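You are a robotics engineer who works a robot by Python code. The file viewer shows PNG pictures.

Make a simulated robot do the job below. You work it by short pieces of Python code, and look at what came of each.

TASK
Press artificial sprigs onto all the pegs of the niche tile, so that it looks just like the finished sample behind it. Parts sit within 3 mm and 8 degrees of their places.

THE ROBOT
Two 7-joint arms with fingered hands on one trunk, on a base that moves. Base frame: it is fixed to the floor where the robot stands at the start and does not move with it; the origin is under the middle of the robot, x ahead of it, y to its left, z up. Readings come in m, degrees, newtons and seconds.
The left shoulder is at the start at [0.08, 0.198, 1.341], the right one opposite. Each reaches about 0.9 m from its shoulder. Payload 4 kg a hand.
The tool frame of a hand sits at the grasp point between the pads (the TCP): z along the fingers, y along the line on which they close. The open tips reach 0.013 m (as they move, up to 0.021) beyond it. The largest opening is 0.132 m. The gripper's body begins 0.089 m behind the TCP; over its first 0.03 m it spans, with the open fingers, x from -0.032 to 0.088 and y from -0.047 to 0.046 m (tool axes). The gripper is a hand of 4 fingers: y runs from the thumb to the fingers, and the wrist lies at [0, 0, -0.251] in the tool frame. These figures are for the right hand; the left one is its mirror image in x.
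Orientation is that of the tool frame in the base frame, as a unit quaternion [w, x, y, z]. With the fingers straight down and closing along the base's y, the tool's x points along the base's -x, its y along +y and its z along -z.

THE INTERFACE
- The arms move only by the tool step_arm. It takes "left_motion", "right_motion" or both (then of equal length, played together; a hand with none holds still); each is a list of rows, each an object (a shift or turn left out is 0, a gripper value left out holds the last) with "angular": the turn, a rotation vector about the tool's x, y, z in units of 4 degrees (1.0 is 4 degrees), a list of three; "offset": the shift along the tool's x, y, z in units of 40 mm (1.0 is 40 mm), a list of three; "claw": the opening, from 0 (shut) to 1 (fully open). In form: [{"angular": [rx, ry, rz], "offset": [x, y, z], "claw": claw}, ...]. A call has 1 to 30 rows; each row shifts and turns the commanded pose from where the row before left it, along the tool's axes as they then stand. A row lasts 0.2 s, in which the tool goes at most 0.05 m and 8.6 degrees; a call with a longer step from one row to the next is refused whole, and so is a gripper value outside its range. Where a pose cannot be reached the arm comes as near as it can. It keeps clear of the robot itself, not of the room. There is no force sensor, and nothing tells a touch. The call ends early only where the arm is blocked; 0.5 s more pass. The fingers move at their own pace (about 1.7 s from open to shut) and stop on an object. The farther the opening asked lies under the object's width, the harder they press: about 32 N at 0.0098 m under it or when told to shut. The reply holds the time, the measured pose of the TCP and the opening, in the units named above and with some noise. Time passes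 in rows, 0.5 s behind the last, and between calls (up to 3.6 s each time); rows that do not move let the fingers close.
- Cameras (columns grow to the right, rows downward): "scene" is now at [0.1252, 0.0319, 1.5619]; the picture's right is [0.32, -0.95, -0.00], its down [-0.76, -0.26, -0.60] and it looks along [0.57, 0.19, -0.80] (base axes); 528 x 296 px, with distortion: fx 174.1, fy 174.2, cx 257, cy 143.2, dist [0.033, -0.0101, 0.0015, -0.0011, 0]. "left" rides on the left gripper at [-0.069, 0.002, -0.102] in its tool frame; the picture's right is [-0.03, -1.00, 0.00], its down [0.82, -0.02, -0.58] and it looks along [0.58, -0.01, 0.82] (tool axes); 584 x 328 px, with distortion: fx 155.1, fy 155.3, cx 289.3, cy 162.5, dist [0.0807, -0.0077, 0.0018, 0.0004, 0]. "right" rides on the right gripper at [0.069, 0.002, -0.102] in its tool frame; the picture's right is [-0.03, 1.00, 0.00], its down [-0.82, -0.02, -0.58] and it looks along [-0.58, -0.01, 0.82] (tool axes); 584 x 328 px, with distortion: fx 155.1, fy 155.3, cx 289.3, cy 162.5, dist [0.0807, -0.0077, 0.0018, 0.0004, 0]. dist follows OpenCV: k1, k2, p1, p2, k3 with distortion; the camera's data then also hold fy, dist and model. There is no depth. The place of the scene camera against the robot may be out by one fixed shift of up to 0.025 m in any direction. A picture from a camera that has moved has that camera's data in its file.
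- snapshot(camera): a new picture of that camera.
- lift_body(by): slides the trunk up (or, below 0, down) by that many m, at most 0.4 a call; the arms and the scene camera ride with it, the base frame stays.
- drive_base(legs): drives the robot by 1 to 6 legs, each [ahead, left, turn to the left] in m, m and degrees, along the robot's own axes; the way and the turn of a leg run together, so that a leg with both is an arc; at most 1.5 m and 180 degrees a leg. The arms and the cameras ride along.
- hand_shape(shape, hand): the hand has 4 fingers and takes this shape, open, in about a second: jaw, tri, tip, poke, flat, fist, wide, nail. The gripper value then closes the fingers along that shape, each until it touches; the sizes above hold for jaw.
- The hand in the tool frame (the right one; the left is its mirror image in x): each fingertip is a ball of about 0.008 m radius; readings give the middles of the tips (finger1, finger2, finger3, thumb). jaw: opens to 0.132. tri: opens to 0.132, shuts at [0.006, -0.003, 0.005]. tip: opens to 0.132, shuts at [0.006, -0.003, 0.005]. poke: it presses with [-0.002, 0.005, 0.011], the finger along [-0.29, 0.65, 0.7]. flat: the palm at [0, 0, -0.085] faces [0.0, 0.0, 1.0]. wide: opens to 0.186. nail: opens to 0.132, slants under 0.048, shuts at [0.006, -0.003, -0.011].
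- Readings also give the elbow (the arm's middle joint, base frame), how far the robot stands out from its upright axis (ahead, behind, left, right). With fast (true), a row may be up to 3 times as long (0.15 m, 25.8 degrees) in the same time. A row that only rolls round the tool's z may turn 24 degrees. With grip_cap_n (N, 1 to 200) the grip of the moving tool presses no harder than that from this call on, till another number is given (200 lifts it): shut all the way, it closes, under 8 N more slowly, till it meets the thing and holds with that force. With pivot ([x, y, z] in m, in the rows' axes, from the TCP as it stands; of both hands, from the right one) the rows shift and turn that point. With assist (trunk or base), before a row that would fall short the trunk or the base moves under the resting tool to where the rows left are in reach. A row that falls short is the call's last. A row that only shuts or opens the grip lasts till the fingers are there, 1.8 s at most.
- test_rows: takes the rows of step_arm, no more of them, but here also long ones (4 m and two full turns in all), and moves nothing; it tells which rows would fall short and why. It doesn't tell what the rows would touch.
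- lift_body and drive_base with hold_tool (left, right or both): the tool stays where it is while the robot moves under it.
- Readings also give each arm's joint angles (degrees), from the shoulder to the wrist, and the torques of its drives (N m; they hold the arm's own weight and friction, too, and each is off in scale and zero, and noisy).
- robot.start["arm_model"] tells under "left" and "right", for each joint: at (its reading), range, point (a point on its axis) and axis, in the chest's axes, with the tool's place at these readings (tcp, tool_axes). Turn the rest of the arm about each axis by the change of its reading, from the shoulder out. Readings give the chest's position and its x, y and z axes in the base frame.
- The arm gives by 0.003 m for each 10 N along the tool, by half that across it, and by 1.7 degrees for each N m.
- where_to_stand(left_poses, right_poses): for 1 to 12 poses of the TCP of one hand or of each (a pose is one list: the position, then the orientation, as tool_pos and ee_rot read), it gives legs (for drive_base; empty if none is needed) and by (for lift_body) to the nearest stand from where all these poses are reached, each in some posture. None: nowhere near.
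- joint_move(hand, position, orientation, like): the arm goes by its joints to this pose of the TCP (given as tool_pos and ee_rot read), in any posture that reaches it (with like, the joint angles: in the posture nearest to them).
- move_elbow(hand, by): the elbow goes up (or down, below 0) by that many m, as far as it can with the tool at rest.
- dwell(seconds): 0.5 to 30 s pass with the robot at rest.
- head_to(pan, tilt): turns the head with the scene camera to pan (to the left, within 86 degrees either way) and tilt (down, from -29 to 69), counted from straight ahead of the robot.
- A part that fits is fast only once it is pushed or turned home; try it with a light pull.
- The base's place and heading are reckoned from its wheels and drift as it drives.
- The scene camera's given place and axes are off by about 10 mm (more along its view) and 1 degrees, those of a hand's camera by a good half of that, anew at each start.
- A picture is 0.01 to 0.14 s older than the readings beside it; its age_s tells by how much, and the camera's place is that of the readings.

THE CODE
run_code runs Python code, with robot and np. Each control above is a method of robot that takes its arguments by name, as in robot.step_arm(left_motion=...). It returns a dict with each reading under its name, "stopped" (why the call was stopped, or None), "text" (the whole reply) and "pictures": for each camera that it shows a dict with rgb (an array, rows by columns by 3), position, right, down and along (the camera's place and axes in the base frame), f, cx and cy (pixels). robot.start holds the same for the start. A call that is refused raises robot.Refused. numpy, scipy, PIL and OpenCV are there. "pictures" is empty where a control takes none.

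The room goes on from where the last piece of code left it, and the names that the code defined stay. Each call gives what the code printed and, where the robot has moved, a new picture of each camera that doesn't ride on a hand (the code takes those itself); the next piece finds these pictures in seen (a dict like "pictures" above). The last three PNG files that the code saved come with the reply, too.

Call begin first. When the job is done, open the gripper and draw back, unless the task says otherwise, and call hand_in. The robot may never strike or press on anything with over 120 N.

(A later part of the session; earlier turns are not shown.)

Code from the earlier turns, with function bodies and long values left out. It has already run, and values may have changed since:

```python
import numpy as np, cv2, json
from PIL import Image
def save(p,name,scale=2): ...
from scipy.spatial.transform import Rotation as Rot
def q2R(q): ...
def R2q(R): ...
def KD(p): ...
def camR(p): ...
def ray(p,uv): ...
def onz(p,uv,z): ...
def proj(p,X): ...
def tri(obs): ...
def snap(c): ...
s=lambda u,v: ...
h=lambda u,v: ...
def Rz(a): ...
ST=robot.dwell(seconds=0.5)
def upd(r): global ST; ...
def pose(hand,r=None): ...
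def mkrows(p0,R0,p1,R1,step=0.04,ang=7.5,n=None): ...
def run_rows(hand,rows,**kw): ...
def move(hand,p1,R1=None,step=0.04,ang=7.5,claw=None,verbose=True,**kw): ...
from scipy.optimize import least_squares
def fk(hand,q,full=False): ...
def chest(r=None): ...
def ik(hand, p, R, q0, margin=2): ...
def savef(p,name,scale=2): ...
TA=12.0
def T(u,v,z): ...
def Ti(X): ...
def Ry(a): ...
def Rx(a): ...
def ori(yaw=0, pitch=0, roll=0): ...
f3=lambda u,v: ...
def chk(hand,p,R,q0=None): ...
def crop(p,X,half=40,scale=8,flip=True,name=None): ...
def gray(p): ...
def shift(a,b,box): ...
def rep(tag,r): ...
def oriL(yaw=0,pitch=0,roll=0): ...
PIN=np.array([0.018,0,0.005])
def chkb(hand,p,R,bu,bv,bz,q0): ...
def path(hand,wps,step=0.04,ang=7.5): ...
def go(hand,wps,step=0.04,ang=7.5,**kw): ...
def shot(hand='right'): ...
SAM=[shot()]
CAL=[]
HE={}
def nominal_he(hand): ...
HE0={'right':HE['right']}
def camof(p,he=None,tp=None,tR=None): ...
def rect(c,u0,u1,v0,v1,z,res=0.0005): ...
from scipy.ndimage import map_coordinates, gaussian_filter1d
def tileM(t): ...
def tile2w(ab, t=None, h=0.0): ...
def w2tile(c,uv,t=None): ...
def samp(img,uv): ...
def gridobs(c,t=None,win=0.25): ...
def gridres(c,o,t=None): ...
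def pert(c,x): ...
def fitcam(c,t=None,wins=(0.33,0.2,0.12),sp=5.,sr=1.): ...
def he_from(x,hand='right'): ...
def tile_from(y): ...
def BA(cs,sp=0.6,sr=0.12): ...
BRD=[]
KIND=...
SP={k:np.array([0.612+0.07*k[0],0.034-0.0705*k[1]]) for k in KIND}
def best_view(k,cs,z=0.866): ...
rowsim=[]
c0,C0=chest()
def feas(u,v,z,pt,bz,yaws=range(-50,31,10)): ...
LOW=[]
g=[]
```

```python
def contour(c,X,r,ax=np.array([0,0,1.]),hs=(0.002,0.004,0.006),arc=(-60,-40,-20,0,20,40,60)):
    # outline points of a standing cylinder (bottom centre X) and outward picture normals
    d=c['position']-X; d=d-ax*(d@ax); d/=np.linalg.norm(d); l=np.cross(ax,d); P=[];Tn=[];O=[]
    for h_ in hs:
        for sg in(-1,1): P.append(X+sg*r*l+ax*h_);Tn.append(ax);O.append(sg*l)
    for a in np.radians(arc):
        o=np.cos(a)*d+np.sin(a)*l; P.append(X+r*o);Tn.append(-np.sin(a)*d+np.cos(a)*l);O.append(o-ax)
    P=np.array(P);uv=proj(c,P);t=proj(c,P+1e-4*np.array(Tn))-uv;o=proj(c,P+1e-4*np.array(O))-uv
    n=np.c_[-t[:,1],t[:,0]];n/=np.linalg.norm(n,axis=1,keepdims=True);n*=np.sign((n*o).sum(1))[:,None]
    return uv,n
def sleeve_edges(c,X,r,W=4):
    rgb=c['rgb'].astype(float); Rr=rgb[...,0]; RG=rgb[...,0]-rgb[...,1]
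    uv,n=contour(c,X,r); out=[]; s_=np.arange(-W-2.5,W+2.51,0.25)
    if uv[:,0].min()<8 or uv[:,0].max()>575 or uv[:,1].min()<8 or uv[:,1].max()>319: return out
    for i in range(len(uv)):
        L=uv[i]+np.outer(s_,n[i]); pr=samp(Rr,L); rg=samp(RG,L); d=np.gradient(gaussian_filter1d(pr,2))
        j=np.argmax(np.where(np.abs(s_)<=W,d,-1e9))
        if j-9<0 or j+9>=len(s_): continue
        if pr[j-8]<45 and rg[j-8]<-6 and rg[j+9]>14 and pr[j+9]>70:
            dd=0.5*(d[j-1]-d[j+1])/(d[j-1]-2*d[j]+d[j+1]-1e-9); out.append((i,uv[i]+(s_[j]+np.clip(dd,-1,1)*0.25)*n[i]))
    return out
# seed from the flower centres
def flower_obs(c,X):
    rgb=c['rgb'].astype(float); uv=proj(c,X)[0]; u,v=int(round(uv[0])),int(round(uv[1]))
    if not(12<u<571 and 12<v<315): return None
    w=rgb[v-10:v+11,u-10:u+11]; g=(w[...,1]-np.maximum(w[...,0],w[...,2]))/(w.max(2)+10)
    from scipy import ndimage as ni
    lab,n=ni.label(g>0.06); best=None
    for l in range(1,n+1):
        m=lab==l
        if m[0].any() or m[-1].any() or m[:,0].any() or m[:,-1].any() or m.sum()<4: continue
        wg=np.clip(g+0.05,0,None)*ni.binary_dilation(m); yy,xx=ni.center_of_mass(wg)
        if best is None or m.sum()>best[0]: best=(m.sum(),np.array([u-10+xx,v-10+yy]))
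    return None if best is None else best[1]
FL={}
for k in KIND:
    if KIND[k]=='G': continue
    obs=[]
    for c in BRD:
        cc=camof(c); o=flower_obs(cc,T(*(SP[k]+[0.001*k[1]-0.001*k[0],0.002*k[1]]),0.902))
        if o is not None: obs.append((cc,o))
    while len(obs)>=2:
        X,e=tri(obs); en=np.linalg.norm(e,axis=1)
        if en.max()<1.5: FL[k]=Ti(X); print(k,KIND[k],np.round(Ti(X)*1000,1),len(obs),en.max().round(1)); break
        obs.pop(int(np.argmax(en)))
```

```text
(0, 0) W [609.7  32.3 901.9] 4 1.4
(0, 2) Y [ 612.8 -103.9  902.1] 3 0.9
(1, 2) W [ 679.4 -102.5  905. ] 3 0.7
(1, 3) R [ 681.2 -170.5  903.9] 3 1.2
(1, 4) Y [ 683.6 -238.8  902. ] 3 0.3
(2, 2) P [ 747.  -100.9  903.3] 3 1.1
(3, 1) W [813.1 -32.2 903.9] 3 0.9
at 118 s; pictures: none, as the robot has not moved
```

```python
def gridxy(p,k): 
    a=np.radians(p[2]); return np.array([p[0],p[1]])+p[3]*(k[0]*np.array([np.cos(a),np.sin(a)])+k[1]*np.array([np.sin(a),-np.cos(a)]))
s_=least_squares(lambda p:np.concatenate([(gridxy(p,k)-FL[k][:2])*1000 for k in FL]),[0.61,0.032,1,0.068]); GP=s_.x; print(GP,np.round(s_.fun,1))
SP={k:gridxy(GP,k) for k in KIND}
ZB=0.855; RS=0.006
LC=[camof(c) for c in LOW]
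for it,W in enumerate([5,3,2]):
    OB=[]
    for ci,cc in enumerate(LC):
        for k in KIND:
            X=T(*SP[k],ZB)
            if (X-cc['position'])@cc['along']<0.05: continue
            e=sleeve_edges(cc,X,RS,W)
            if len(e)>=7: OB.append((ci,k,e))
    ks=sorted(set(o[1] for o in OB))
    def f(x):
        out=[x[2:2+2*len(ks)]/2.0]; D=x[2+2*len(ks):].reshape(-1,6); out+=[D[:,:3].ravel()/0.6,D[:,3:].ravel()/0.12]
        cs=[pert(LC[i],D[i]) for i in range(len(LC))]
        for ci,k,e in OB:
            j=ks.index(k); X=T(*(gridxy(GP,k)+x[2+2*j:4+2*j]/1000),0.855+x[0]/1000)
            uv,n=contour(cs[ci],X,0.006+x[1]/1000); idx=[a for a,b in e]; P=np.array([b for a,b in e])
            out.append(((P-uv[idx])*n[idx]).sum(1)/0.4)
        return np.concatenate(out)
    s_=least_squares(f,np.zeros(2+2*len(ks)+6*len(LC)),loss='soft_l1'); x=s_.x
    ZB=0.855+x[0]/1000;RS=0.006+x[1]/1000
    for j,k in enumerate(ks): SP[k]=gridxy(GP,k)+x[2+2*j:4+2*j]/1000
    print(ZB,RS,len(OB),np.median(np.abs(s_.fun)))
for j,k in enumerate(ks): print(k,np.round(x[2+2*j:4+2*j],1),sum(o[1]==k for o in OB))
print(np.round(x[2+2*len(ks):].reshape(-1,6),2))
```

```text
[0.60923988 0.03143717 1.22784367 0.0677435 ] [-0.5 -0.9 -0.7 -0.1  0.5 -0.1  0.1  0.2 -0.8  0.7  0.6 -0.2  0.7  0.2]
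0.8577330724683084 0.0061172273204239255 1 2.785798023602292e-17
0.8582419091274621 0.006182973714385884 7 0.1342120517720501
0.8581074382044693 0.006199755239398064 11 0.14523276513960343
(0, 1) [-0.4  0.7] 1
(0, 2) [-0.2  0.2] 2
(0, 3) [-0.  -0.5] 1
(0, 4) [ 0.  -0.8] 3
(0, 5) [-0.2 -1.2] 4
[[ 0.14 -0.41  0.22  0.01 -0.03 -0.01]
 [-0.1   0.23  0.02  0.02  0.   -0.  ]
 [ 0.11  0.45 -0.07  0.03  0.01  0.07]
 [-0.11 -0.02 -0.2   0.02  0.04 -0.01]
 [ 0.   -0.08  0.04 -0.01 -0.01 -0.01]]
at 118 s; pictures: none, as the robot has not moved
```

```python
GP[3]=0.06795; GP[1]+=0.0003
SP={k:gridxy(GP,k) for k in KIND}
go('right',[(T(0.53,-0.20,0.97),ori(-20,30))])
def toolplane(c,x=0.018,res=0.0002):
    cc=camof(c); ys=np.arange(0.095,-0.095,-res); zs=np.arange(-0.075,0.025,res)
    Z,Y=np.meshgrid(zs,ys,indexing='ij'); X=c['tp']+np.c_[np.full(Y.size,x),Y.ravel(),Z.ravel()]@c['tR'].T
    uv=proj(cc,X); im=cv2.remap(c['rgb'],uv[:,0].reshape(Y.shape).astype(np.float32),uv[:,1].reshape(Y.shape).astype(np.float32),cv2.INTER_CUBIC)
    im=(255*(im/255.)**0.6).astype(np.uint8)
    for y in range(-90,91,10):
        px=int((0.095-y/1000)/res); cv2.line(im,(px,0),(px,im.shape[0]),(255,255,0),1); cv2.putText(im,str(y),(px-10,12),0,0.4,(255,0,0))
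    for z in range(-70,21,10):
        py=int((z/1000+0.075)/res); cv2.line(im,(0,py),(im.shape[1],py),(255,255,0),1); cv2.putText(im,str(z),(0,py),0,0.4,(255,0,0))
    return im
g=[]
for cl in [0.27,0.09]:
    upd(robot.step_arm(right_motion=[{'claw':cl}])); upd(robot.dwell(seconds=1)); print(ST['right_gripper_width'],ST['right_fingertips']); g.append(toolplane(shot()))
Image.fromarray(np.vstack(g)).save('c.png'); print(ST['chest position'])
```

```text
0.0352 [[0.018, 0.0259, 0.0054], [-0.0175, 0.026, 0.0044], [-0.0179, -0.0255, 0.0056], [0.0184, -0.0258, 0.0048]]
0.0115 [[0.0184, 0.0143, 0.0051], [-0.0171, 0.014, 0.0051], [-0.0182, -0.0129, 0.0052], [0.0177, -0.0139, 0.0049]]
[0.0596, 0.2379, 1.3002]
at 126 s; pictures: scene, c.png
```

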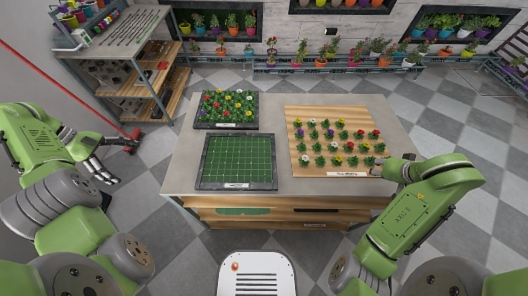

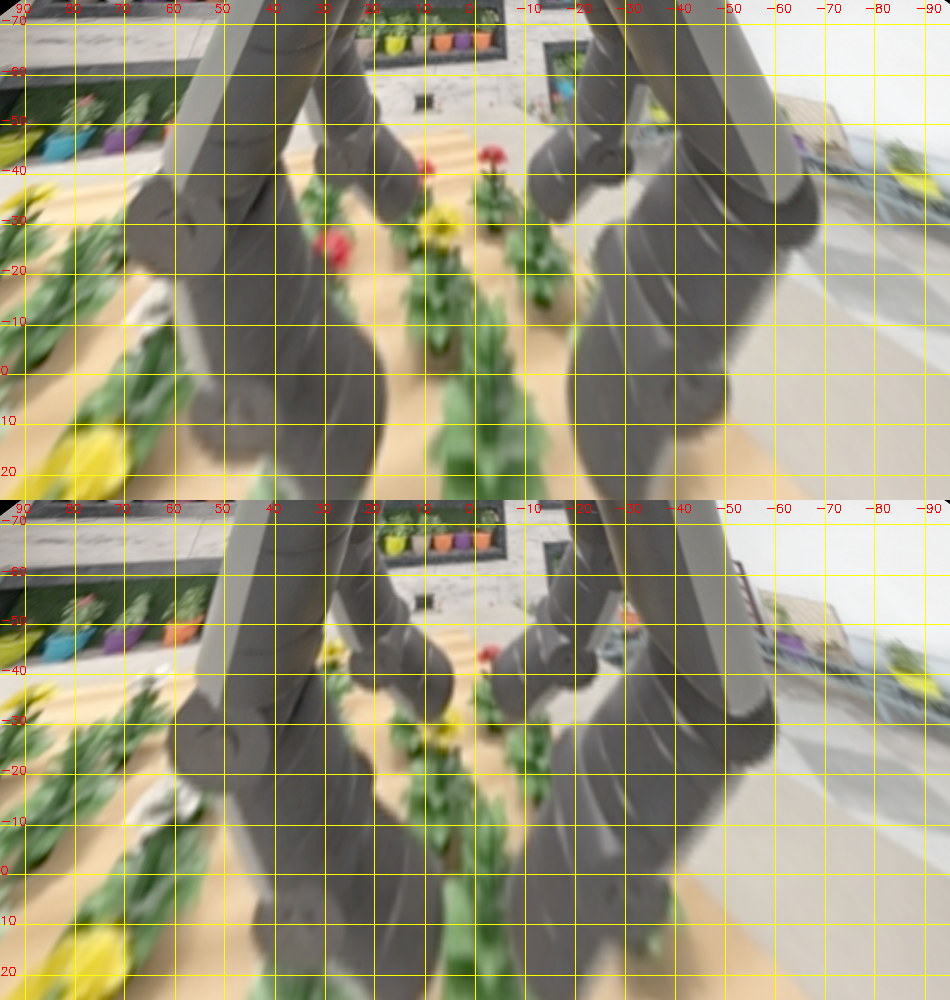

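```python
CALL=[]
for u,v,z,yw,pt,rl in [(0.58,0.50,0.97,-60,25,0),(0.62,0.40,0.94,-60,20,0),(0.64,0.34,0.93,-85,20,0),(0.66,0.32,0.92,-40,35,0),(0.64,0.30,0.93,-20,10,0),(0.62,0.32,0.93,0,20,10),(0.66,0.36,0.91,-20,45,0),(0.60,0.34,0.94,-40,5,-10),(0.62,0.42,0.91,-70,40,0)]:
    r=go('left',[(T(u,v,z),oriL(yw,pt,rl))])
    if r is not None: CALL.append(shot('left'))
print(len(CALL),ST['chest position'],ST['left_joint angles'])
go('left',[(T(0.60,0.56,0.96),oriL(-45,40))])
HE['left']=nominal_he('left'); HE0['left']=HE['left']
for i,c in enumerate(CALL):
    f=fitcam(camof(c)); c['o']=f[2][np.abs(f[3])<0.7]; print(i,np.round(f[1],2),len(f[2]),len(c['o']),np.round(np.median(np.abs(f[3])),2))
```

```text
NOT MOVED: left hand would fall short: row 5 (row 5: joint 5 at its end (1 is at the shoulder); short by 0.004 m and 2.0 degrees; another posture of the arm reaches the last pose; with assist the robot looks for a place from which the rows are in reach)
left fingertips at the last pose, as now bent (base frame): [[0.55, 0.417, 0.895], [0.575, 0.413, 0.92], [0.597, 0.559, 0.92], [0.571, 0.563, 0.894]]
8 [0.0599, 0.2359, 1.278] [21.9, -2.5, 38.3, 81.5, 165.0, 146.5, -42.2]
0 [-5.22 -0.39 -2.02  0.   -0.66  0.63] 121 116 0.04
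1 [-4.5   0.79 -1.66  0.09 -0.5   0.57] 204 197 0.07
2 [-5.87  2.49 -1.15 -0.2  -0.54  0.51] 214 204 0.09
3 [-4.78 -1.29 -2.65  0.11 -0.46  0.61] 172 167 0.07
4 [-2.56 -3.6   0.17  0.39 -0.32  0.38] 216 212 0.07
5 [-3.72 -4.79 -0.91  0.51 -0.13  0.38] 210 203 0.08
6 [-4.59 -2.21  0.15  0.3  -0.45  0.48] 243 239 0.06
7 [-5.64  0.73 -2.23 -0.19 -0.36  0.7 ] 143 129 0.07
at 141 s; pictures: scene
```

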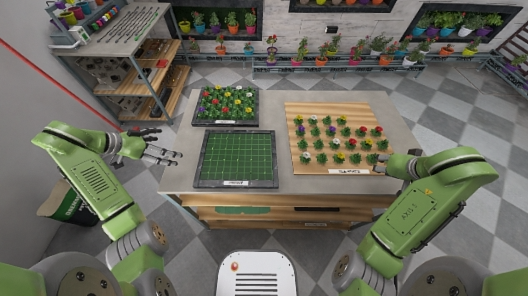

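```python
def BA2(cs,sp=0.6,sr=0.12):
    def f(x):
        he={'right':he_from(x[:6]),'left':he_from(x[13:19],'left')}; t=tile_from(x[6:13]); out=[x[:3]/6,x[3:6]/1,x[11:13]/0.1,x[13:16]/6,x[16:19]]
        for i,c in enumerate(cs):
            d=x[19+6*i:25+6*i]
            cc=camof(c,he[c['hand']],c['tp']+d[:3]/1000,Rot.from_rotvec(np.radians(d[3:])).as_matrix()@c['tR'])
            out+= [gridres(cc,c['o'],t)/0.25,d[:3]/sp,d[3:]/sr]
        return np.concatenate(out)
    s=least_squares(f,np.zeros(19+6*len(cs)),loss='soft_l1'); 
    return s.x,np.sqrt(np.diag(np.linalg.inv(s.jac.T@s.jac)))
x,sd=BA2(CAL+CALL); print(np.round(x[:19],2),np.round(sd[:19],2)); D=x[19:].reshape(-1,6); print(np.round(np.c_[D[:,:3]@Rz(TA),D[:,3:]@Rz(TA)],2)[12:])
HEnew=he_from(x[:6]); TILEnew=tile_from(x[6:13]); print(TILEnew)
HE['left']=he_from(x[13:19],'left')
def peg(r,c,h=0.): return tile2w([2*r,4-2*c],None,h)[0]
def left_at(camT,yw,pt):
    R=oriL(yw,pt); return T(*camT)-R@HE['left'][0],R
for cam,yw,pt in [((0.69,0.61,0.93),-38,45),((0.69,0.61,0.93),-38,35),((0.53,0.61,0.93),-38,45)]:
    p,R=left_at(cam,yw,pt); print(np.round(Ti(p),3),chk('left',p,R))
```

```text
[ 4.74  0.17 -4.42  0.41  0.18 -0.38 -6.81 -1.51  1.38  0.66  0.56  0.02 -0.05 -3.61  3.92 -0.86  0.6   0.31 -0.3 ] [0.57 0.58 0.73 0.08 0.07 0.1  0.49 0.54 0.74 0.1  0.08 0.06 0.06 0.69 0.66 0.77 0.08 0.07 0.11]
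[[ 0.34 -0.22 -0.14 -0.03 -0.1   0.07]
 [ 0.94  0.62 -0.64  0.06  0.01  0.06]
 [-1.06  0.34  0.01 -0.01 -0.02 -0.02]
 [ 0.13  0.53 -0.57  0.   -0.04 -0.02]
 [ 1.26 -0.7   0.48 -0.05  0.05 -0.05]
 [-1.48  0.03  0.59  0.03  0.09 -0.09]
 [ 0.15 -0.79 -0.43 -0.04  0.03  0.05]
 [-0.44  0.25  0.2  -0.05  0.03  0.04]]
{'u': np.float64(0.5431858324034667), 'v': np.float64(0.30548942078052166), 'z': np.float64(0.8653803070641534), 'yaw': np.float64(0.6597751424069481), 'g': np.float64(0.027563805422640773), 'rx': np.float64(0.02054853967941348), 'ry': np.float64(-0.05207914662532912)}
[0.79  0.539 0.909] (array([ 20.,  43., -12.,  87., 162., 120.,  -1.]), np.float64(57.6))
[0.786 0.542 0.888] (array([ 20.,  44., -12.,  81., 162., 118.,  -2.]), np.float64(30.9))
[0.63  0.539 0.909] (array([ 34.,  22., -12., 117., 162., 144., -20.]), np.float64(29.4))
at 141 s; pictures: none, as the robot has not moved
```

```python
def vis(p,R,X,hand='left'):
    c=camof(dict(CALL[0],tp=p,tR=R)); return proj(c,X)
for u in [0.70,0.535]:
  for yw in [-35,-45]:
    for pt in [15,25,35]:
      for rl in [0,15,-15]:
        p,R=left_at((u,0.62,0.95),yw,pt); R=oriL(yw,pt,rl); p=T(u,0.62,0.95)-R@HE['left'][0]
        q,e=chk('left',p,R)
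        tips=Ti(p+np.array([[a,b,0.005] for a in(-.018,.018) for b in(-.01,.01)])@R.T)
        r_=3 if u>0.6 else 0
        if e<1: print(u,yw,pt,rl,q,'tipz',tips[:,2].min().round(3),np.round(Ti(p),3),np.round(vis(p,R,[peg(r_,0),peg(r_,4)])).ravel())
```

```text
0.7 -35 15 0 [ 19.  42.  14.  46. 155. 114.  -0.] tipz 0.861 [0.782 0.57  0.871] [ 95. 173.  31. 228.]
0.7 -35 15 15 [ 16.  32.  18.  56. 150. 103.   8.] tipz 0.864 [0.796 0.592 0.876] [ -36.  223. -141.  326.]
0.7 -35 15 -15 [ 21.  56.   4.  32. 160. 119.  -7.] tipz 0.861 [0.766 0.548 0.873] [169. 151. 128. 184.]
0.7 -35 25 15 [ 19.  28.  21.  61. 160.  99.  10.] tipz 0.879 [0.805 0.585 0.893] [ -44.  179. -124.  269.]
0.7 -45 15 0 [ 18.  40.  15.  47. 154. 118. -11.] tipz 0.861 [0.772 0.556 0.871] [148. 188. 109. 237.]
0.7 -45 15 15 [ 16.  30.  20.  57. 152. 106.  -3.] tipz 0.864 [0.789 0.576 0.876] [ 68. 227.  10. 306.]
0.7 -45 15 -15 [ 20.  55.   5.  33. 156. 124. -19.] tipz 0.861 [0.753 0.538 0.873] [201. 169. 170. 202.]
0.7 -45 25 15 [ 19.  32.  11.  69. 162. 105.  -2.] tipz 0.879 [0.798 0.568 0.893] [ 65. 187.  26. 254.]
0.535 -35 15 0 [ 26.   1.  39.  78. 138. 142. -21.] tipz 0.861 [0.617 0.57  0.871] [ 93. 173.  30. 228.]
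0.535 -35 15 15 [ 23.  -3.  35.  89. 141. 124.  -9.] tipz 0.864 [0.631 0.592 0.876] [ -38.  224. -143.  327.]
0.535 -35 15 -15 [ 28.   3.  48.  60. 133. 158. -35.] tipz 0.861 [0.601 0.548 0.873] [168. 151. 127. 184.]
0.535 -35 25 0 [ 30.  -0.  36.  84. 152. 137. -17.] tipz 0.876 [0.627 0.563 0.889] [ 94. 143.  47. 193.]
0.535 -35 25 15 [ 27.  -5.  34.  93. 154. 119.  -5.] tipz 0.879 [0.64  0.585 0.893] [ -47.  180. -126.  269.]
0.535 -35 25 -15 [ 31.   3.  42.  69. 145. 155. -33.] tipz 0.876 [0.611 0.542 0.89 ] [172. 127. 140. 161.]
0.535 -35 35 0 [ 33.  14.   6. 106. 162. 138. -15.] tipz 0.894 [0.634 0.558 0.908] [ 87. 111.  53. 161.]
0.535 -35 35 -15 [ 35.   4.  37.  75. 160. 150. -29.] tipz 0.894 [0.618 0.537 0.91 ] [171. 102. 146. 138.]
0.535 -45 15 0 [ 26.  -2.  42.  77. 137. 146. -33.] tipz 0.861 [0.607 0.556 0.871] [147. 189. 108. 237.]
0.535 -45 15 15 [ 24.  -5.  36.  90. 144. 126. -19.] tipz 0.864 [0.624 0.576 0.876] [ 66. 228.   9. 307.]
0.535 -45 15 -15 [ 27.  -2.  58.  52. 131. 160. -47.] tipz 0.861 [0.588 0.538 0.873] [200. 169. 170. 202.]
0.535 -45 25 0 [ 30.  -1.  39.  81. 150. 143. -30.] tipz 0.876 [0.616 0.548 0.889] [150. 159. 122. 202.]
0.535 -45 25 15 [ 28.  -6.  35.  93. 156. 123. -16.] tipz 0.879 [0.633 0.568 0.893] [ 64. 188.  25. 254.]
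0.535 -45 25 -15 [ 30.  -1.  53.  59. 140. 160. -47.] tipz 0.876 [0.596 0.53  0.89 ] [205. 145. 182. 177.]
0.535 -45 35 0 [ 33.   2.  30.  89. 162. 141. -27.] tipz 0.894 [0.622 0.541 0.908] [148. 130. 128. 171.]
0.535 -45 35 -15 [ 34.   1.  46.  67. 151. 160. -46.] tipz 0.894 [0.603 0.523 0.91 ] [208. 121. 190. 153.]
at 141 s; pictures: none, as the robot has not moved
```

```python
def left_pose(u,v=0.63,z=0.95,yw=-35,pt=22,rl=3):
    R=oriL(yw,pt,rl); return T(u,v,z)-R@HE['left'][0],R
upd(robot.step_arm(left_motion=[{'claw':0.08}]))
p,R=left_pose(0.64); go('left',[(p+[0,0,0.04],R),(p,R)]); print(Ti(p),ST['left_joint angles'])
def fine(hand,p1,R1,tol=0.0006,n=3):
    for i in range(n):
        p,R=pose(hand); e=np.linalg.norm(p-p1); ea=np.degrees(Rot.from_matrix(R.T@R1).magnitude())
        if e<tol and ea<0.3: break
        run_rows(hand,mkrows(p,R,p1,R1 if ea>0.25 else R))
    p,R=pose(hand); return np.round(Ti(p-p1)*1000,1)
HG=0.026; YAW=-20; PIT=30
def grasp_pose(xy,z,yw=YAW,pt=PIT):
    R=ori(yw,pt); return T(xy[0],xy[1],z)-R@PIN,R
upd(robot.hand_shape(shape='tip',hand='right')); upd(robot.step_arm(right_motion=[{'claw':0.28}]))
k=(0,1); p,R=grasp_pose(SP[k],ZB+HG)
go('right',[(p+[0,0,0.07],R)]); go('right',[(p+[0,0,0.035],R)]); print(fine('right',p+[0,0,0.035],R))
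A=shot()
def mark(c,pts,X,half=60,scale=5,flip=True):
    cc=camof(c) if 'fixed' not in c else c
    uv=proj(cc,X)[0]; u,v=int(round(uv[0])),int(round(uv[1]))
    im=np.array(Image.fromarray(c['rgb']).crop((u-half,v-half,u+half,v+half)).resize((2*half*scale,2*half*scale),Image.BICUBIC))
    for P in pts:
        w=(proj(cc,P)[0]-[u-half,v-half]+0.5)*scale-0.5; cv2.circle(im,(int(round(w[0])),int(round(w[1]))),2,(255,0,255),-1)
    return im[::-1,::-1].copy() if flip else im
axis=[T(*SP[k],ZB+h_) for h_ in(0,0.012,0.026,0.045)]
g=[mark(A,axis,axis[2])]
go('right',[(p,R)],step=0.012); print(fine('right',p,R))
B=shot(); g.append(mark(B,axis,axis[2])); print(ST['right_fingertips'],ST['right_joint angles'])
Image.fromarray(np.hstack(g)).save('c.png')
```

```text
[0.73212183 0.57910662 0.88346505] [23.8, 20.5, 26.1, 65.0, 156.5, 119.4, -4.8]
[ 1.2 -0.5 -1.8]
[-0.1 -1.1 -0. ]
[[0.0177, 0.0275, 0.0052], [-0.0178, 0.0256, 0.0052], [-0.0179, -0.0249, 0.0054], [0.0185, -0.0272, 0.0049]] [4.1, -17.0, 34.2, 103.3, 135.7, 111.3, 67.8]
at 156 s; pictures: scene, c.png
```

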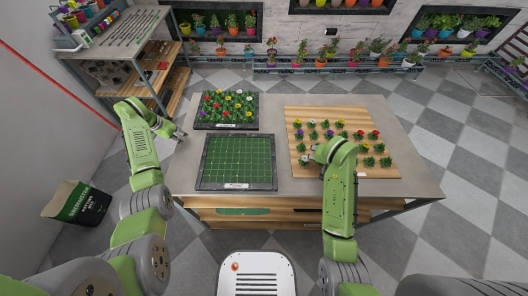

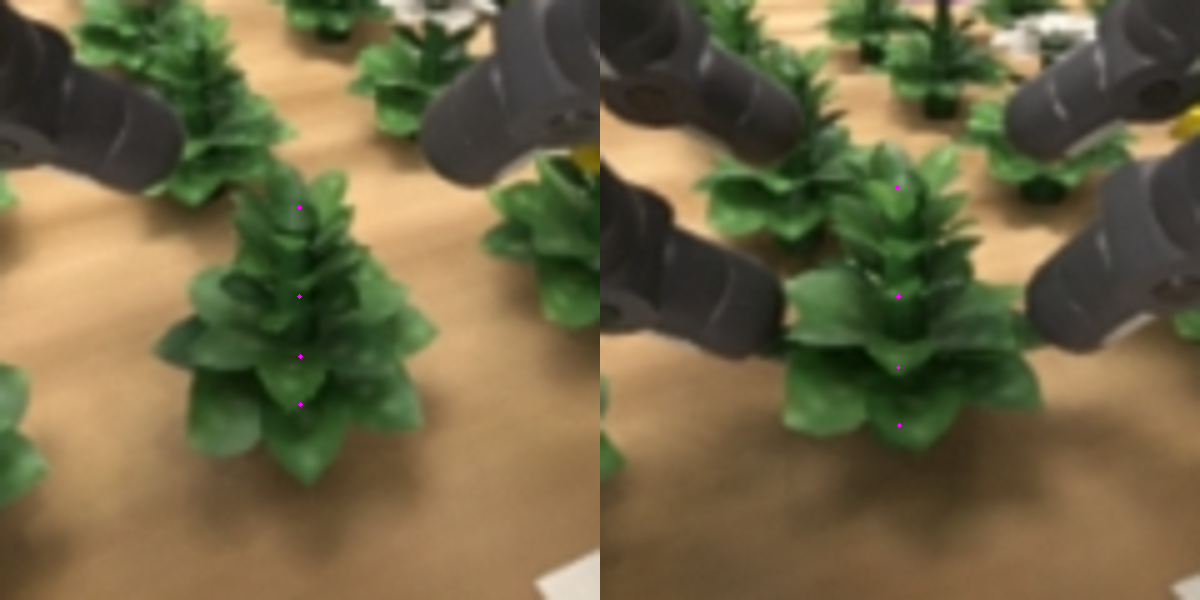

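```python
g=[mark(B,axis,axis[2],50,5)]
upd(robot.step_arm(right_motion=[{'claw':0.14}],grip_cap_n=7)); print(ST['right_gripper_width'],ST['right_fingertips'])
C_=shot(); g.append(mark(C_,axis,axis[2],50,5))
upd(robot.step_arm(right_motion=[{'claw':0.0}],grip_cap_n=7)); upd(robot.dwell(seconds=1)); print(ST['text'])
D_=shot(); g.append(mark(D_,axis,axis[2],50,5))
Image.fromarray(np.hstack(g)).save('c.png')
```

```text
0.0312 [[0.0172, 0.0259, 0.0049], [-0.0178, 0.0187, 0.0055], [-0.0184, -0.0196, 0.0058], [0.0182, -0.0269, 0.0058]]
time: 158.1
left_tool_pos: [0.5925, 0.7202, 0.8819]
left_ee_rot: [0.01, 0.963, -0.19, 0.193]
left_gripper_width: 0.0108
left_shape: jaw
left_fingertips: [[-0.0177, 0.013, 0.0052], [0.0177, 0.013, 0.0054], [0.0171, -0.0131, 0.0043], [-0.0177, -0.0139, 0.0051]]
left_joint angles: [23.8, 19.2, 27.1, 62.1, 159.1, 114.6, -3.2]
left_joint torques: [0.56, 14.16, 12.38, 6.92, 0.3, 0.07, 0.08]
left_elbow: [0.2567, 0.5662, 1.0558]
right_tool_pos: [0.6178, 0.0889, 0.8974]
right_ee_rot: [0.259, 0.066, 0.963, -0.018]
right_gripper_width: 0.0278
right_shape: tip
right_fingertips: [[0.0177, 0.0245, 0.0057], [-0.0177, 0.0088, 0.0015], [-0.0188, -0.0097, 0.0028], [0.0174, -0.0242, 0.0044]]
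right_joint angles: [4.1, -17.0, 34.1, 103.3, 135.7, 111.3, 67.8]
right_joint torques: [0.08, 7.04, 9.97, 6.23, -0.18, -0.45, -0.03]
right_elbow: [0.2113, 0.0676, 0.9912]
trunk travel left (down, up): [-0.714, 0.126]
robot x, y, heading: [0.0621, 0.2326, 12.5]
stands out: [0.667, 0.275, 0.456, 0.317]
chest position: [0.0608, 0.2366, 1.3028]
chest axes: [[0.9764, 0.2157, -0.0021], [-0.2157, 0.9765, -0.0005], [0.002, 0.001, 1.0]]
head pan, tilt: [0.1, 55.1]
at 158 s; pictures: scene, c.png
```

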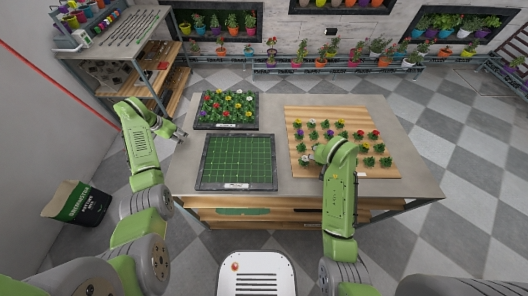

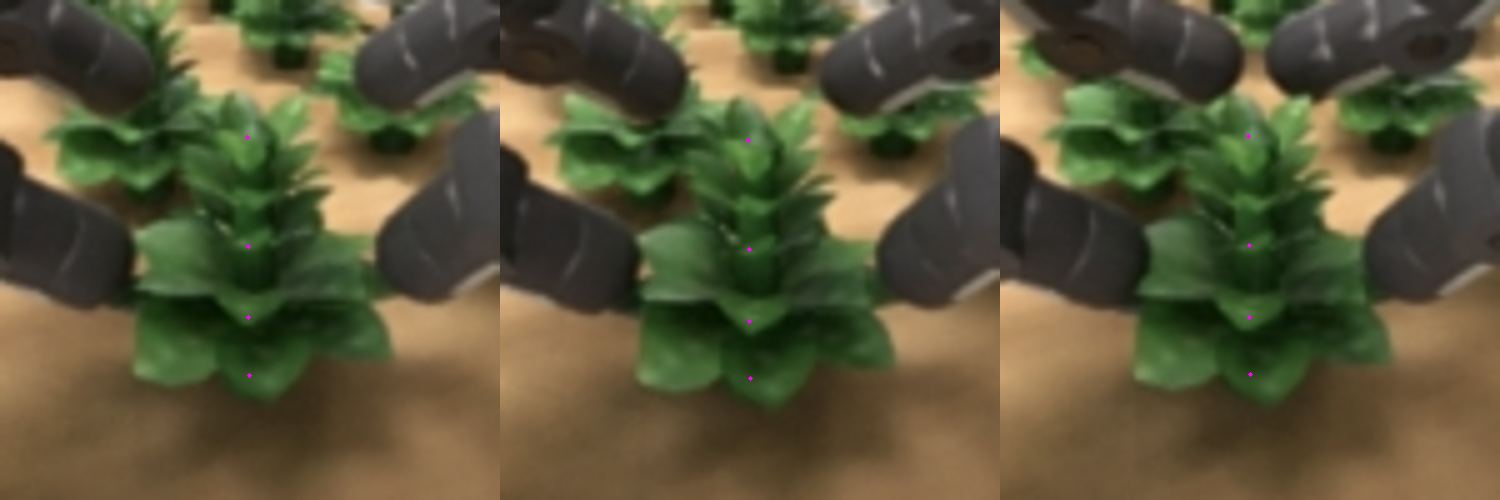

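```python
g=[]
for hh in [0.030,0.034,0.040,0.046,0.020,0.015]:
    upd(robot.step_arm(right_motion=[{'claw':0.36}]))
    p,R=grasp_pose(SP[k],ZB+hh); go('right',[(p,R)],step=0.01); e=fine('right',p,R)
    upd(robot.step_arm(right_motion=[{'claw':0.0}],grip_cap_n=4)); upd(robot.dwell(seconds=2))
    tp,tR=pose('right'); F=Ti(tp+np.array(ST['right_fingertips'])@tR.T)
    rel=(F-[*SP[k],ZB])@Rz(YAW)*1000
    print(hh,e,ST['right_gripper_width'],np.round(rel[[0,3]],1).tolist(),np.round(rel[[1,2]],1).tolist())
    g.append(mark(shot(),axis,axis[2],50,4))
upd(robot.step_arm(right_motion=[{'claw':0.36}]))
Image.fromarray(np.vstack([np.hstack(g[:3]),np.hstack(g[3:])])).save('c.png')
```

```text
0.03 [ 1.5  0.9 -0.4] 0.0189 [[0.5, 22.5, 30.8], [0.4, -20.0, 29.4]] [[31.8, 7.0, 47.2], [31.9, -4.3, 47.8]]
0.034 [0.3 0.  0.1] 0.0121 [[0.8, 19.2, 32.7], [-0.0, -16.7, 33.5]] [[31.2, 4.9, 51.8], [30.3, -8.7, 51.0]]
0.04 [-1.2 -0.7 -0.9] 0.0092 [[-0.9, 16.8, 39.0], [-1.7, -17.8, 38.6]] [[30.6, 7.2, 57.3], [29.7, -4.9, 57.9]]
0.046 [-0.3  1.  -0.1] 0.0085 [[0.6, 20.0, 45.5], [0.9, -12.0, 44.4]] [[32.1, 5.0, 63.0], [32.4, -8.1, 64.4]]
0.02 [-0.6 -0.3  0.7] 0.0239 [[1.2, 26.5, 19.0], [-0.6, -26.1, 19.4]] [[32.9, 3.6, 37.1], [32.0, -8.3, 37.4]]
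0.015 [ 0.3 -0.2 -0. ] 0.0004 [[-1.1, 12.8, 13.0], [-0.8, -9.0, 11.4]] [[31.1, 6.3, 30.0], [31.2, -5.0, 29.9]]
at 204 s; pictures: scene, c.png
```

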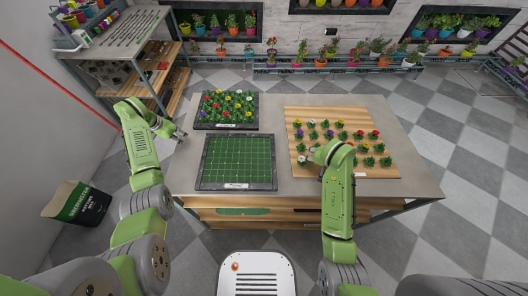

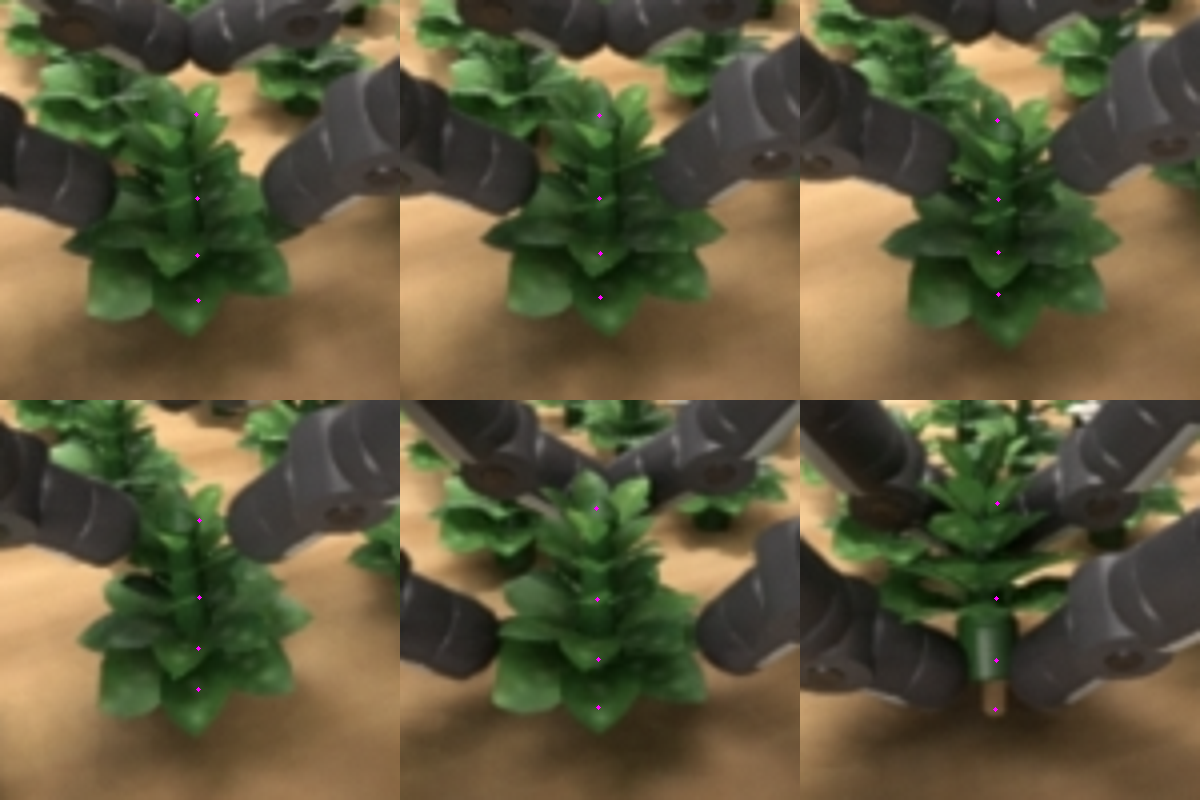

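```python
E_=shot(); print(ST['right_fingertips'])
Image.fromarray(mark(E_,axis,axis[2],90,5)).save('c.png')
```

```text
[[0.0182, 0.0306, 0.0049], [-0.018, 0.0323, 0.0051], [-0.0181, -0.0324, 0.0048], [0.0186, -0.0322, 0.0058]]
at 209 s; pictures: c.png
```

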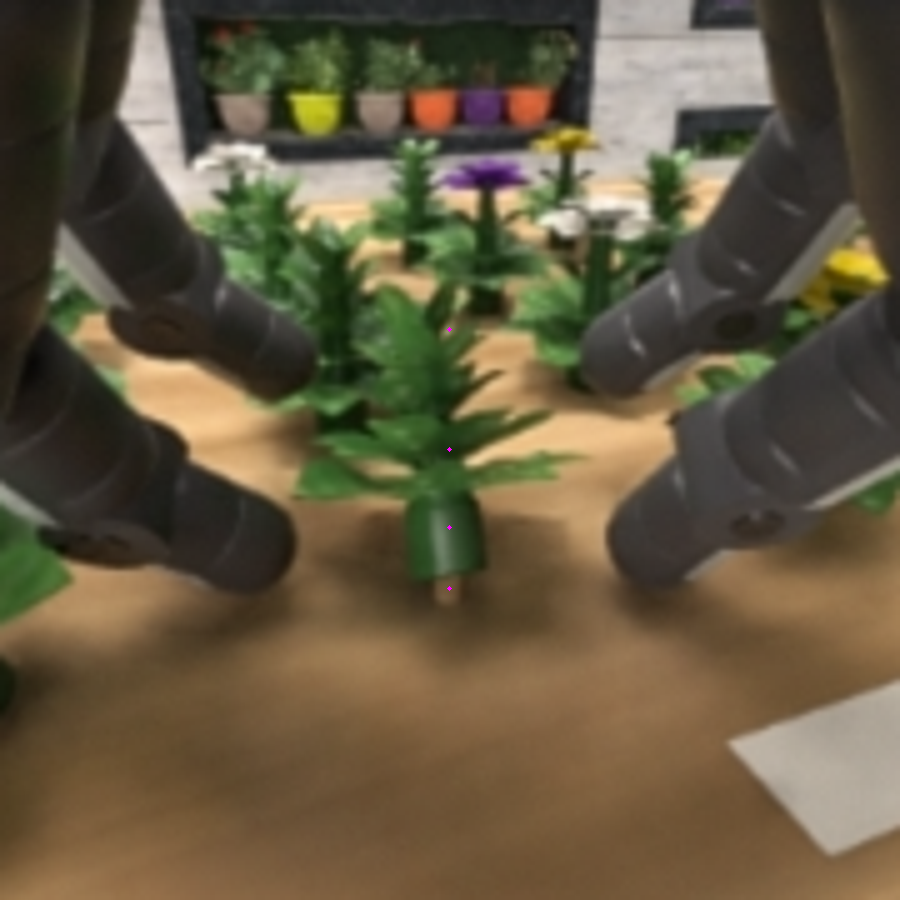

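```python
p,R=pose('right'); go('right',[(p+[0,0,0.08],R)],step=0.012)
upd(robot.step_arm(right_motion=[{'claw':0.9}]))
V=[]
for (u,v,z,yw,pt) in [(0.575,0.0,0.93,-65,35),(0.565,-0.06,0.93,15,30),(0.66,-0.035,0.95,-20,0)]:
    go('right',[(T(u,v,z),ori(yw,pt))]); V.append(shot())
Image.fromarray(np.hstack([mark(c,axis,axis[2],48,6) for c in V])).save('c.png')
```

```text
right at [ 0.5669 -0.0615  0.9265] err mm [ 2.2 -1.1 -3.5] deg [ 0.22  0.15 -0.24] []
at 220 s; pictures: scene, c.png
```

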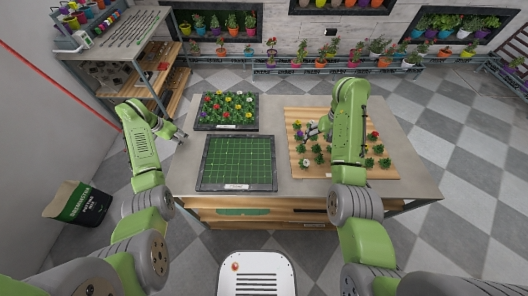

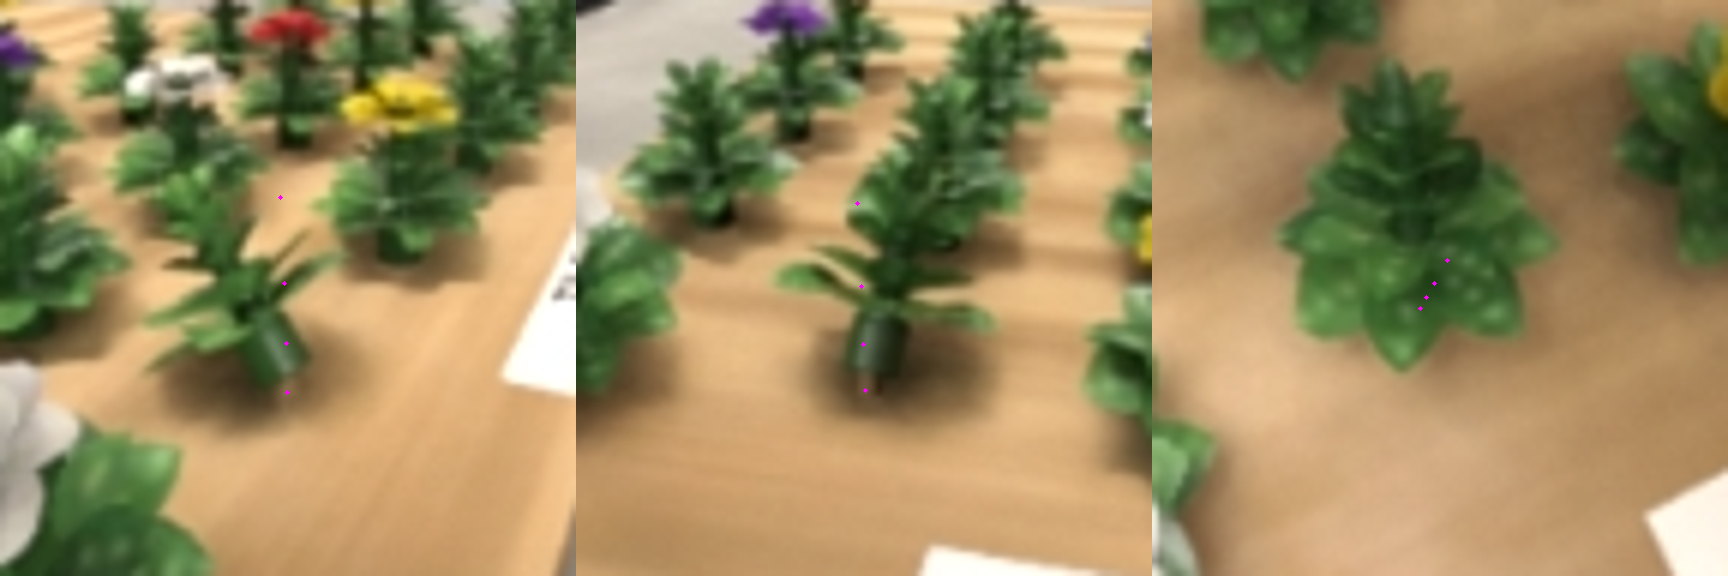

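```python
def unmark(c,X,xy,half,scale,flip=True):
    uv=proj(camof(c),X)[0]; u,v=int(round(uv[0])),int(round(uv[1])); x,y=xy
    if flip: x=2*half*scale-1-x; y=2*half*scale-1-y
    return np.array([(x+0.5)/scale-0.5+u-half,(y+0.5)/scale-0.5+v-half])
for nm,pts in [('top',[(197,197),(932-576,195),(1395-1152,100)]),('sleevetop',[(255,315),(880-576,313),(1408-1152,268)])]:
    X,e=tri([(camof(c),unmark(c,axis[2],xy,48,6)) for c,xy in zip(V,pts)]); print(nm,np.round((Ti(X)-[*SP[k],ZB])*1000,1),e)
```

```text
top [26.6 -7.1 36.2] [array([ 1.1, -1.1]), array([1.1, 0.7]), array([-2.8,  0.2])]
sleevetop [ 6.2 -0.1 16.2] [array([-0.7, -0.7]), array([1.4, 0.3]), array([-1.,  2.])]
at 220 s; pictures: none, as the robot has not moved
```

```python
upd(robot.step_arm(right_motion=[{'claw':0.03}],grip_cap_n=7))
d=np.array([np.cos(np.radians(-15)),np.sin(np.radians(-15))])
def gp(a,h_): return grasp_pose(SP[k]+d*a,ZB+h_,-15,30)
go('right',[gp(0.047,0.08)]); fine('right',*gp(0.047,0.08),tol=0.001)
go('right',[gp(0.047,0.035)],step=0.01)
g=[mark(shot(),axis,axis[2],60,4)]
for a,h_ in [(0.036,0.036),(0.028,0.038),(0.021,0.039)]:
    go('right',[gp(a,h_)],step=0.002); g.append(mark(shot(),axis,axis[2],60,4))
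Image.fromarray(np.vstack([np.hstack(g[:2]),np.hstack(g[2:])])).save('c.png')
```

```text
at 235 s; pictures: scene, c.png
```

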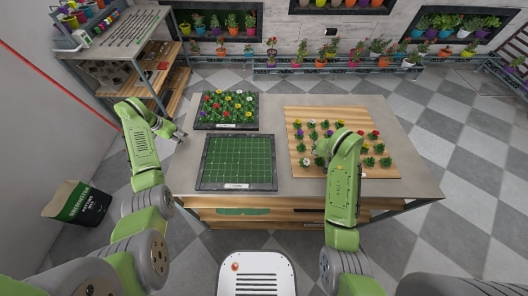

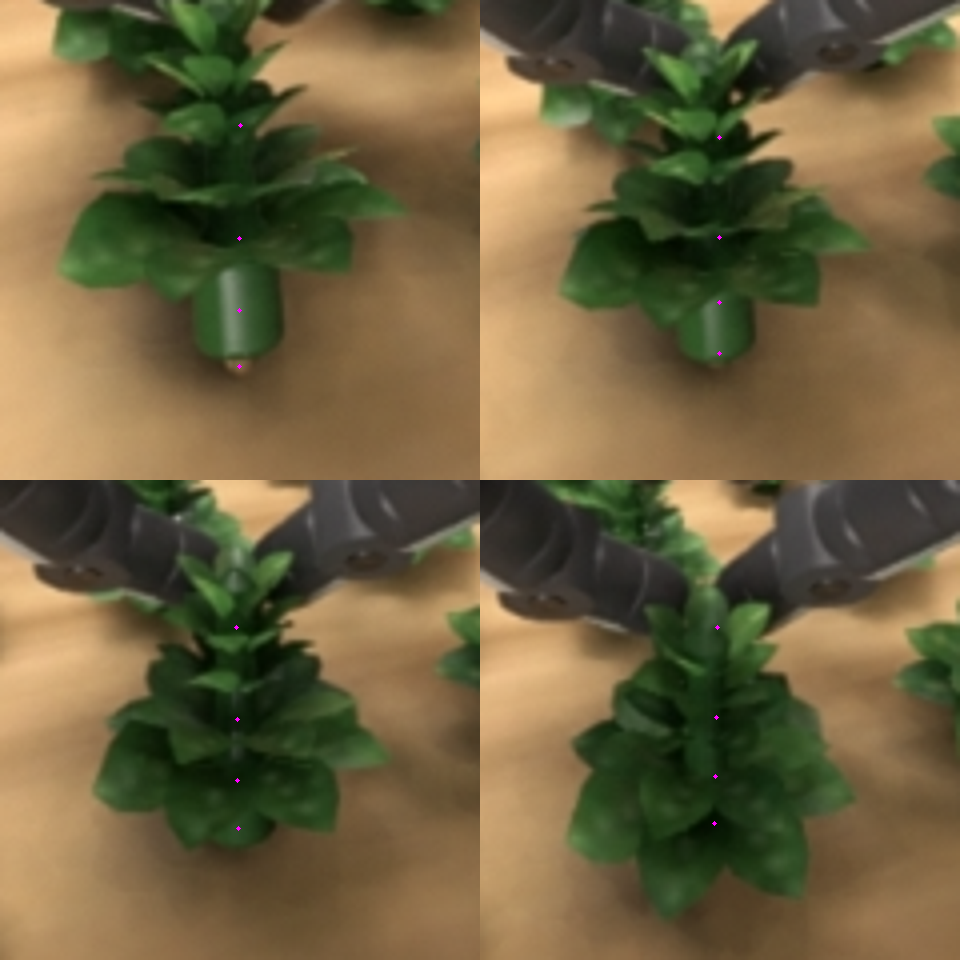

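```python
go('right',[gp(0.028,0.039)],step=0.004); go('right',[gp(0.028,0.10)],step=0.015)
upd(robot.step_arm(right_motion=[{'claw':1.0}]))
TOP=[]
for u,v,z,yw,pt in [(0.665,-0.03,0.935,-10,0),(0.73,-0.03,0.935,-10,0),(0.77,-0.07,0.935,-10,0),(0.73,-0.17,0.935,-20,0),(0.665,-0.17,0.935,-20,0),(0.66,-0.29,0.935,-20,0),(0.70,-0.29,0.935,-25,0)]:
    r=go('right',[(T(u,v,z),ori(yw,pt))])
    if r is not None: TOP.append(shot())
def leafphase(cc,xy,zb=None,hl=0.0145):
    zb=zb or ZB; th=np.radians(np.arange(0,360,2.)); rs=np.arange(0.010,0.033,0.0003)
    rgb=cc['rgb'].astype(float); gm=(rgb[...,1]-rgb[...,0])/(rgb[...,1]+rgb[...,0]+1)
    P=np.stack([xy[0]+np.outer(np.cos(th),rs),xy[1]+np.outer(np.sin(th),rs),np.full((len(th),len(rs)),zb+hl)],-1).reshape(-1,3)@Rz(TA).T
    uv=proj(cc,P)
    if uv[:,0].min()<0 or uv[:,0].max()>583 or uv[:,1].min()<0 or uv[:,1].max()>327: return None
    G=samp(gm,uv).reshape(len(th),-1); W=np.clip((G+0.10)/0.22,0,1)
    rad=rs[0]+W.sum(1)*0.0003
    d=Ti(cc['position'])[:2]-xy; az=np.arctan2(d[1],d[0]); el=np.degrees(np.arctan2(cc['position'][2]-zb,np.linalg.norm(d)))
    ok=(G[:,-6:].max(1)<-0.06)&(G[:,0]>0.05)&((np.cos(th-az)>-0.3)|(el>72))
    if ok.sum()<70: return None
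    A=np.c_[np.ones(len(th)),np.cos(th),np.sin(th),np.cos(8*th),np.sin(8*th)][ok]; co=np.linalg.lstsq(A,rad[ok],rcond=None)[0]
    return np.degrees(np.arctan2(co[4],co[3]))/8,np.hypot(co[3],co[4])*1000,el,co[:3]*1000
PH={}
for kk in KIND:
    res=[leafphase(camof(c),SP[kk]) for c in (TOP if kk==(0,1) else TOP+BRD)]; res=[r for r in res if r is not None and r[2]>48 and r[1]>1.0]
    ph=np.array([(r[0]-25+22.5)%45-22.5+25 for r in res]); 
    if len(ph): PH[kk]=np.median(ph)
    print(kk,KIND[kk],np.round(ph,1),[int(r[2]) for r in res])
```

```text
(0, 0) W [28.4] [62]
(0, 1) G [15.9] [81]
(0, 2) Y [29.4 29.3] [63, 69]
(0, 3) G [30.6 29.1 29.2 27. ] [49, 78, 54, 53]
(0, 4) G [28.9 28.2 29.8 29.1 27. ] [60, 79, 66, 78, 49]
(0, 5) G [29.4 30.  29.2] [74, 52, 66]
(1, 0) G [28.4 29.3 29.6 29.  26.5] [62, 73, 52, 64, 66]
(1, 1) G [28.  27.1 26.4 29.3 27.9] [64, 81, 53, 70, 83]
(1, 2) W [30.6 28.4 27.6 29.4 27.2 29. ] [56, 64, 63, 62, 71, 49]
(1, 3) R [28.7 29.  26.5 31.9 31.7 28.6] [49, 63, 54, 51, 61, 58]
(1, 4) Y [30.9 28.6 27.9 32.7 28.8 29.5] [62, 54, 62, 48, 63, 61]
(1, 5) G [29.9 31.3 29.4] [60, 69, 56]
(2, 0) P [29.  30.1 29.7 28.5 27.4] [49, 61, 60, 52, 61]
(2, 1) G [30.5 31.  29.2 28.4 29.3 28.9 24.1] [50, 64, 73, 52, 54, 72, 50]
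(2, 2) P [29.7 28.8 28.2 28.5 30.  31.5 26.8] [56, 69, 61, 49, 51, 69, 58]
(2, 3) G [29.2 30.  28.7 25.9 30.3 28.2] [55, 63, 49, 51, 58, 59]
(2, 4) R [31.1 28.9 28.8 28.8 31.5] [55, 48, 57, 54, 48]
(2, 5) R [30.6] [55]
(3, 0) Y [31.3 30.6] [48, 52]
(3, 1) W [31.5 29.7 29.5] [49, 56, 57]
(3, 2) G [30.1 29.2 31.1] [55, 48, 56]
(3, 3) Y [30.6 27.7] [49, 50]
at 249 s; pictures: scene
```

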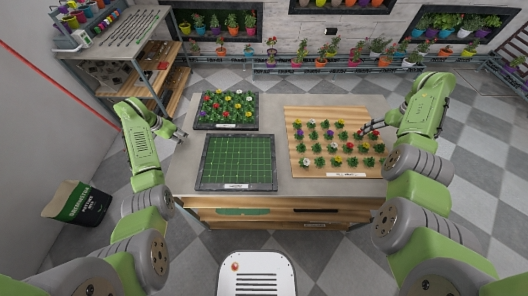

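```python
obs=[(camof(SAM[0]),f3(853,645)),(camof(SAM[1]),None)]
c1=camof(SAM[1]); c0_=camof(SAM[0])
SF={}
for nm,xy in [('red',(853,645)),('yel',(1162,721)),('pur',(637,596))]:
    X=onz(c0_,f3(*xy),0.910)[0]; o0=flower_obs(c0_,X); o1=flower_obs(c1,X); 
    SF[nm]=Ti(X); print(nm,Ti(X),None if o0 is None or o1 is None else Ti(tri([(c0_,o0),(c1,o1)])[0]))
def spokes(im,ph,n):
    im=im.copy(); c_=im.shape[0]/2
    for a in np.radians(ph+np.arange(n)*360/n):
        cv2.line(im,(int(c_-np.sin(a)*c_*0.8),int(c_-np.cos(a)*c_*0.8)),(int(c_-np.sin(a)*c_),int(c_-np.cos(a)*c_)),(255,0,255),1)
    cv2.drawMarker(im,(int(c_),int(c_)),(255,0,255),0,8); return im
def rc(c,xy,z,hw=0.03): return rect(c,xy[0]-hw,xy[0]+hw,xy[1]-hw,xy[1]+hw,z,hw/150)[:300,:300]
red=SF['red'][:2]; yel=SF['yel'][:2]; mid=(red+yel)/2
r1=[spokes(rc(c0_,xy,0.865+0.0145),29,8) for xy in(red,mid,yel)]+[spokes(rc(camof(BRD[7]),SP[(0,2)],ZB+0.0145),29,8),spokes(rc(camof(BRD[6]),SP[(0,2)],ZB+0.0145),29,8)]
r2=[spokes(rc(c,xy,0.865+0.043,0.02),-90,7) for c,xy in((c0_,red),(c1,yel),(c0_,yel))]+[spokes(rc(camof(BRD[7]),SP[(0,2)],ZB+0.043,0.02),-90,7),spokes(rc(camof(BRD[6]),SP[(0,2)],ZB+0.043,0.02),-90,7)]
Image.fromarray(np.vstack([np.hstack(r1),np.hstack(r2)])).save('c.png')
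```

```text
red [0.84524681 0.38276309 0.91      ] None
yel [0.84795853 0.27231274 0.91      ] [0.84217442 0.27477027 0.91537178]
pur [0.84358864 0.49040208 0.91      ] None
at 249 s; pictures: c.png
```

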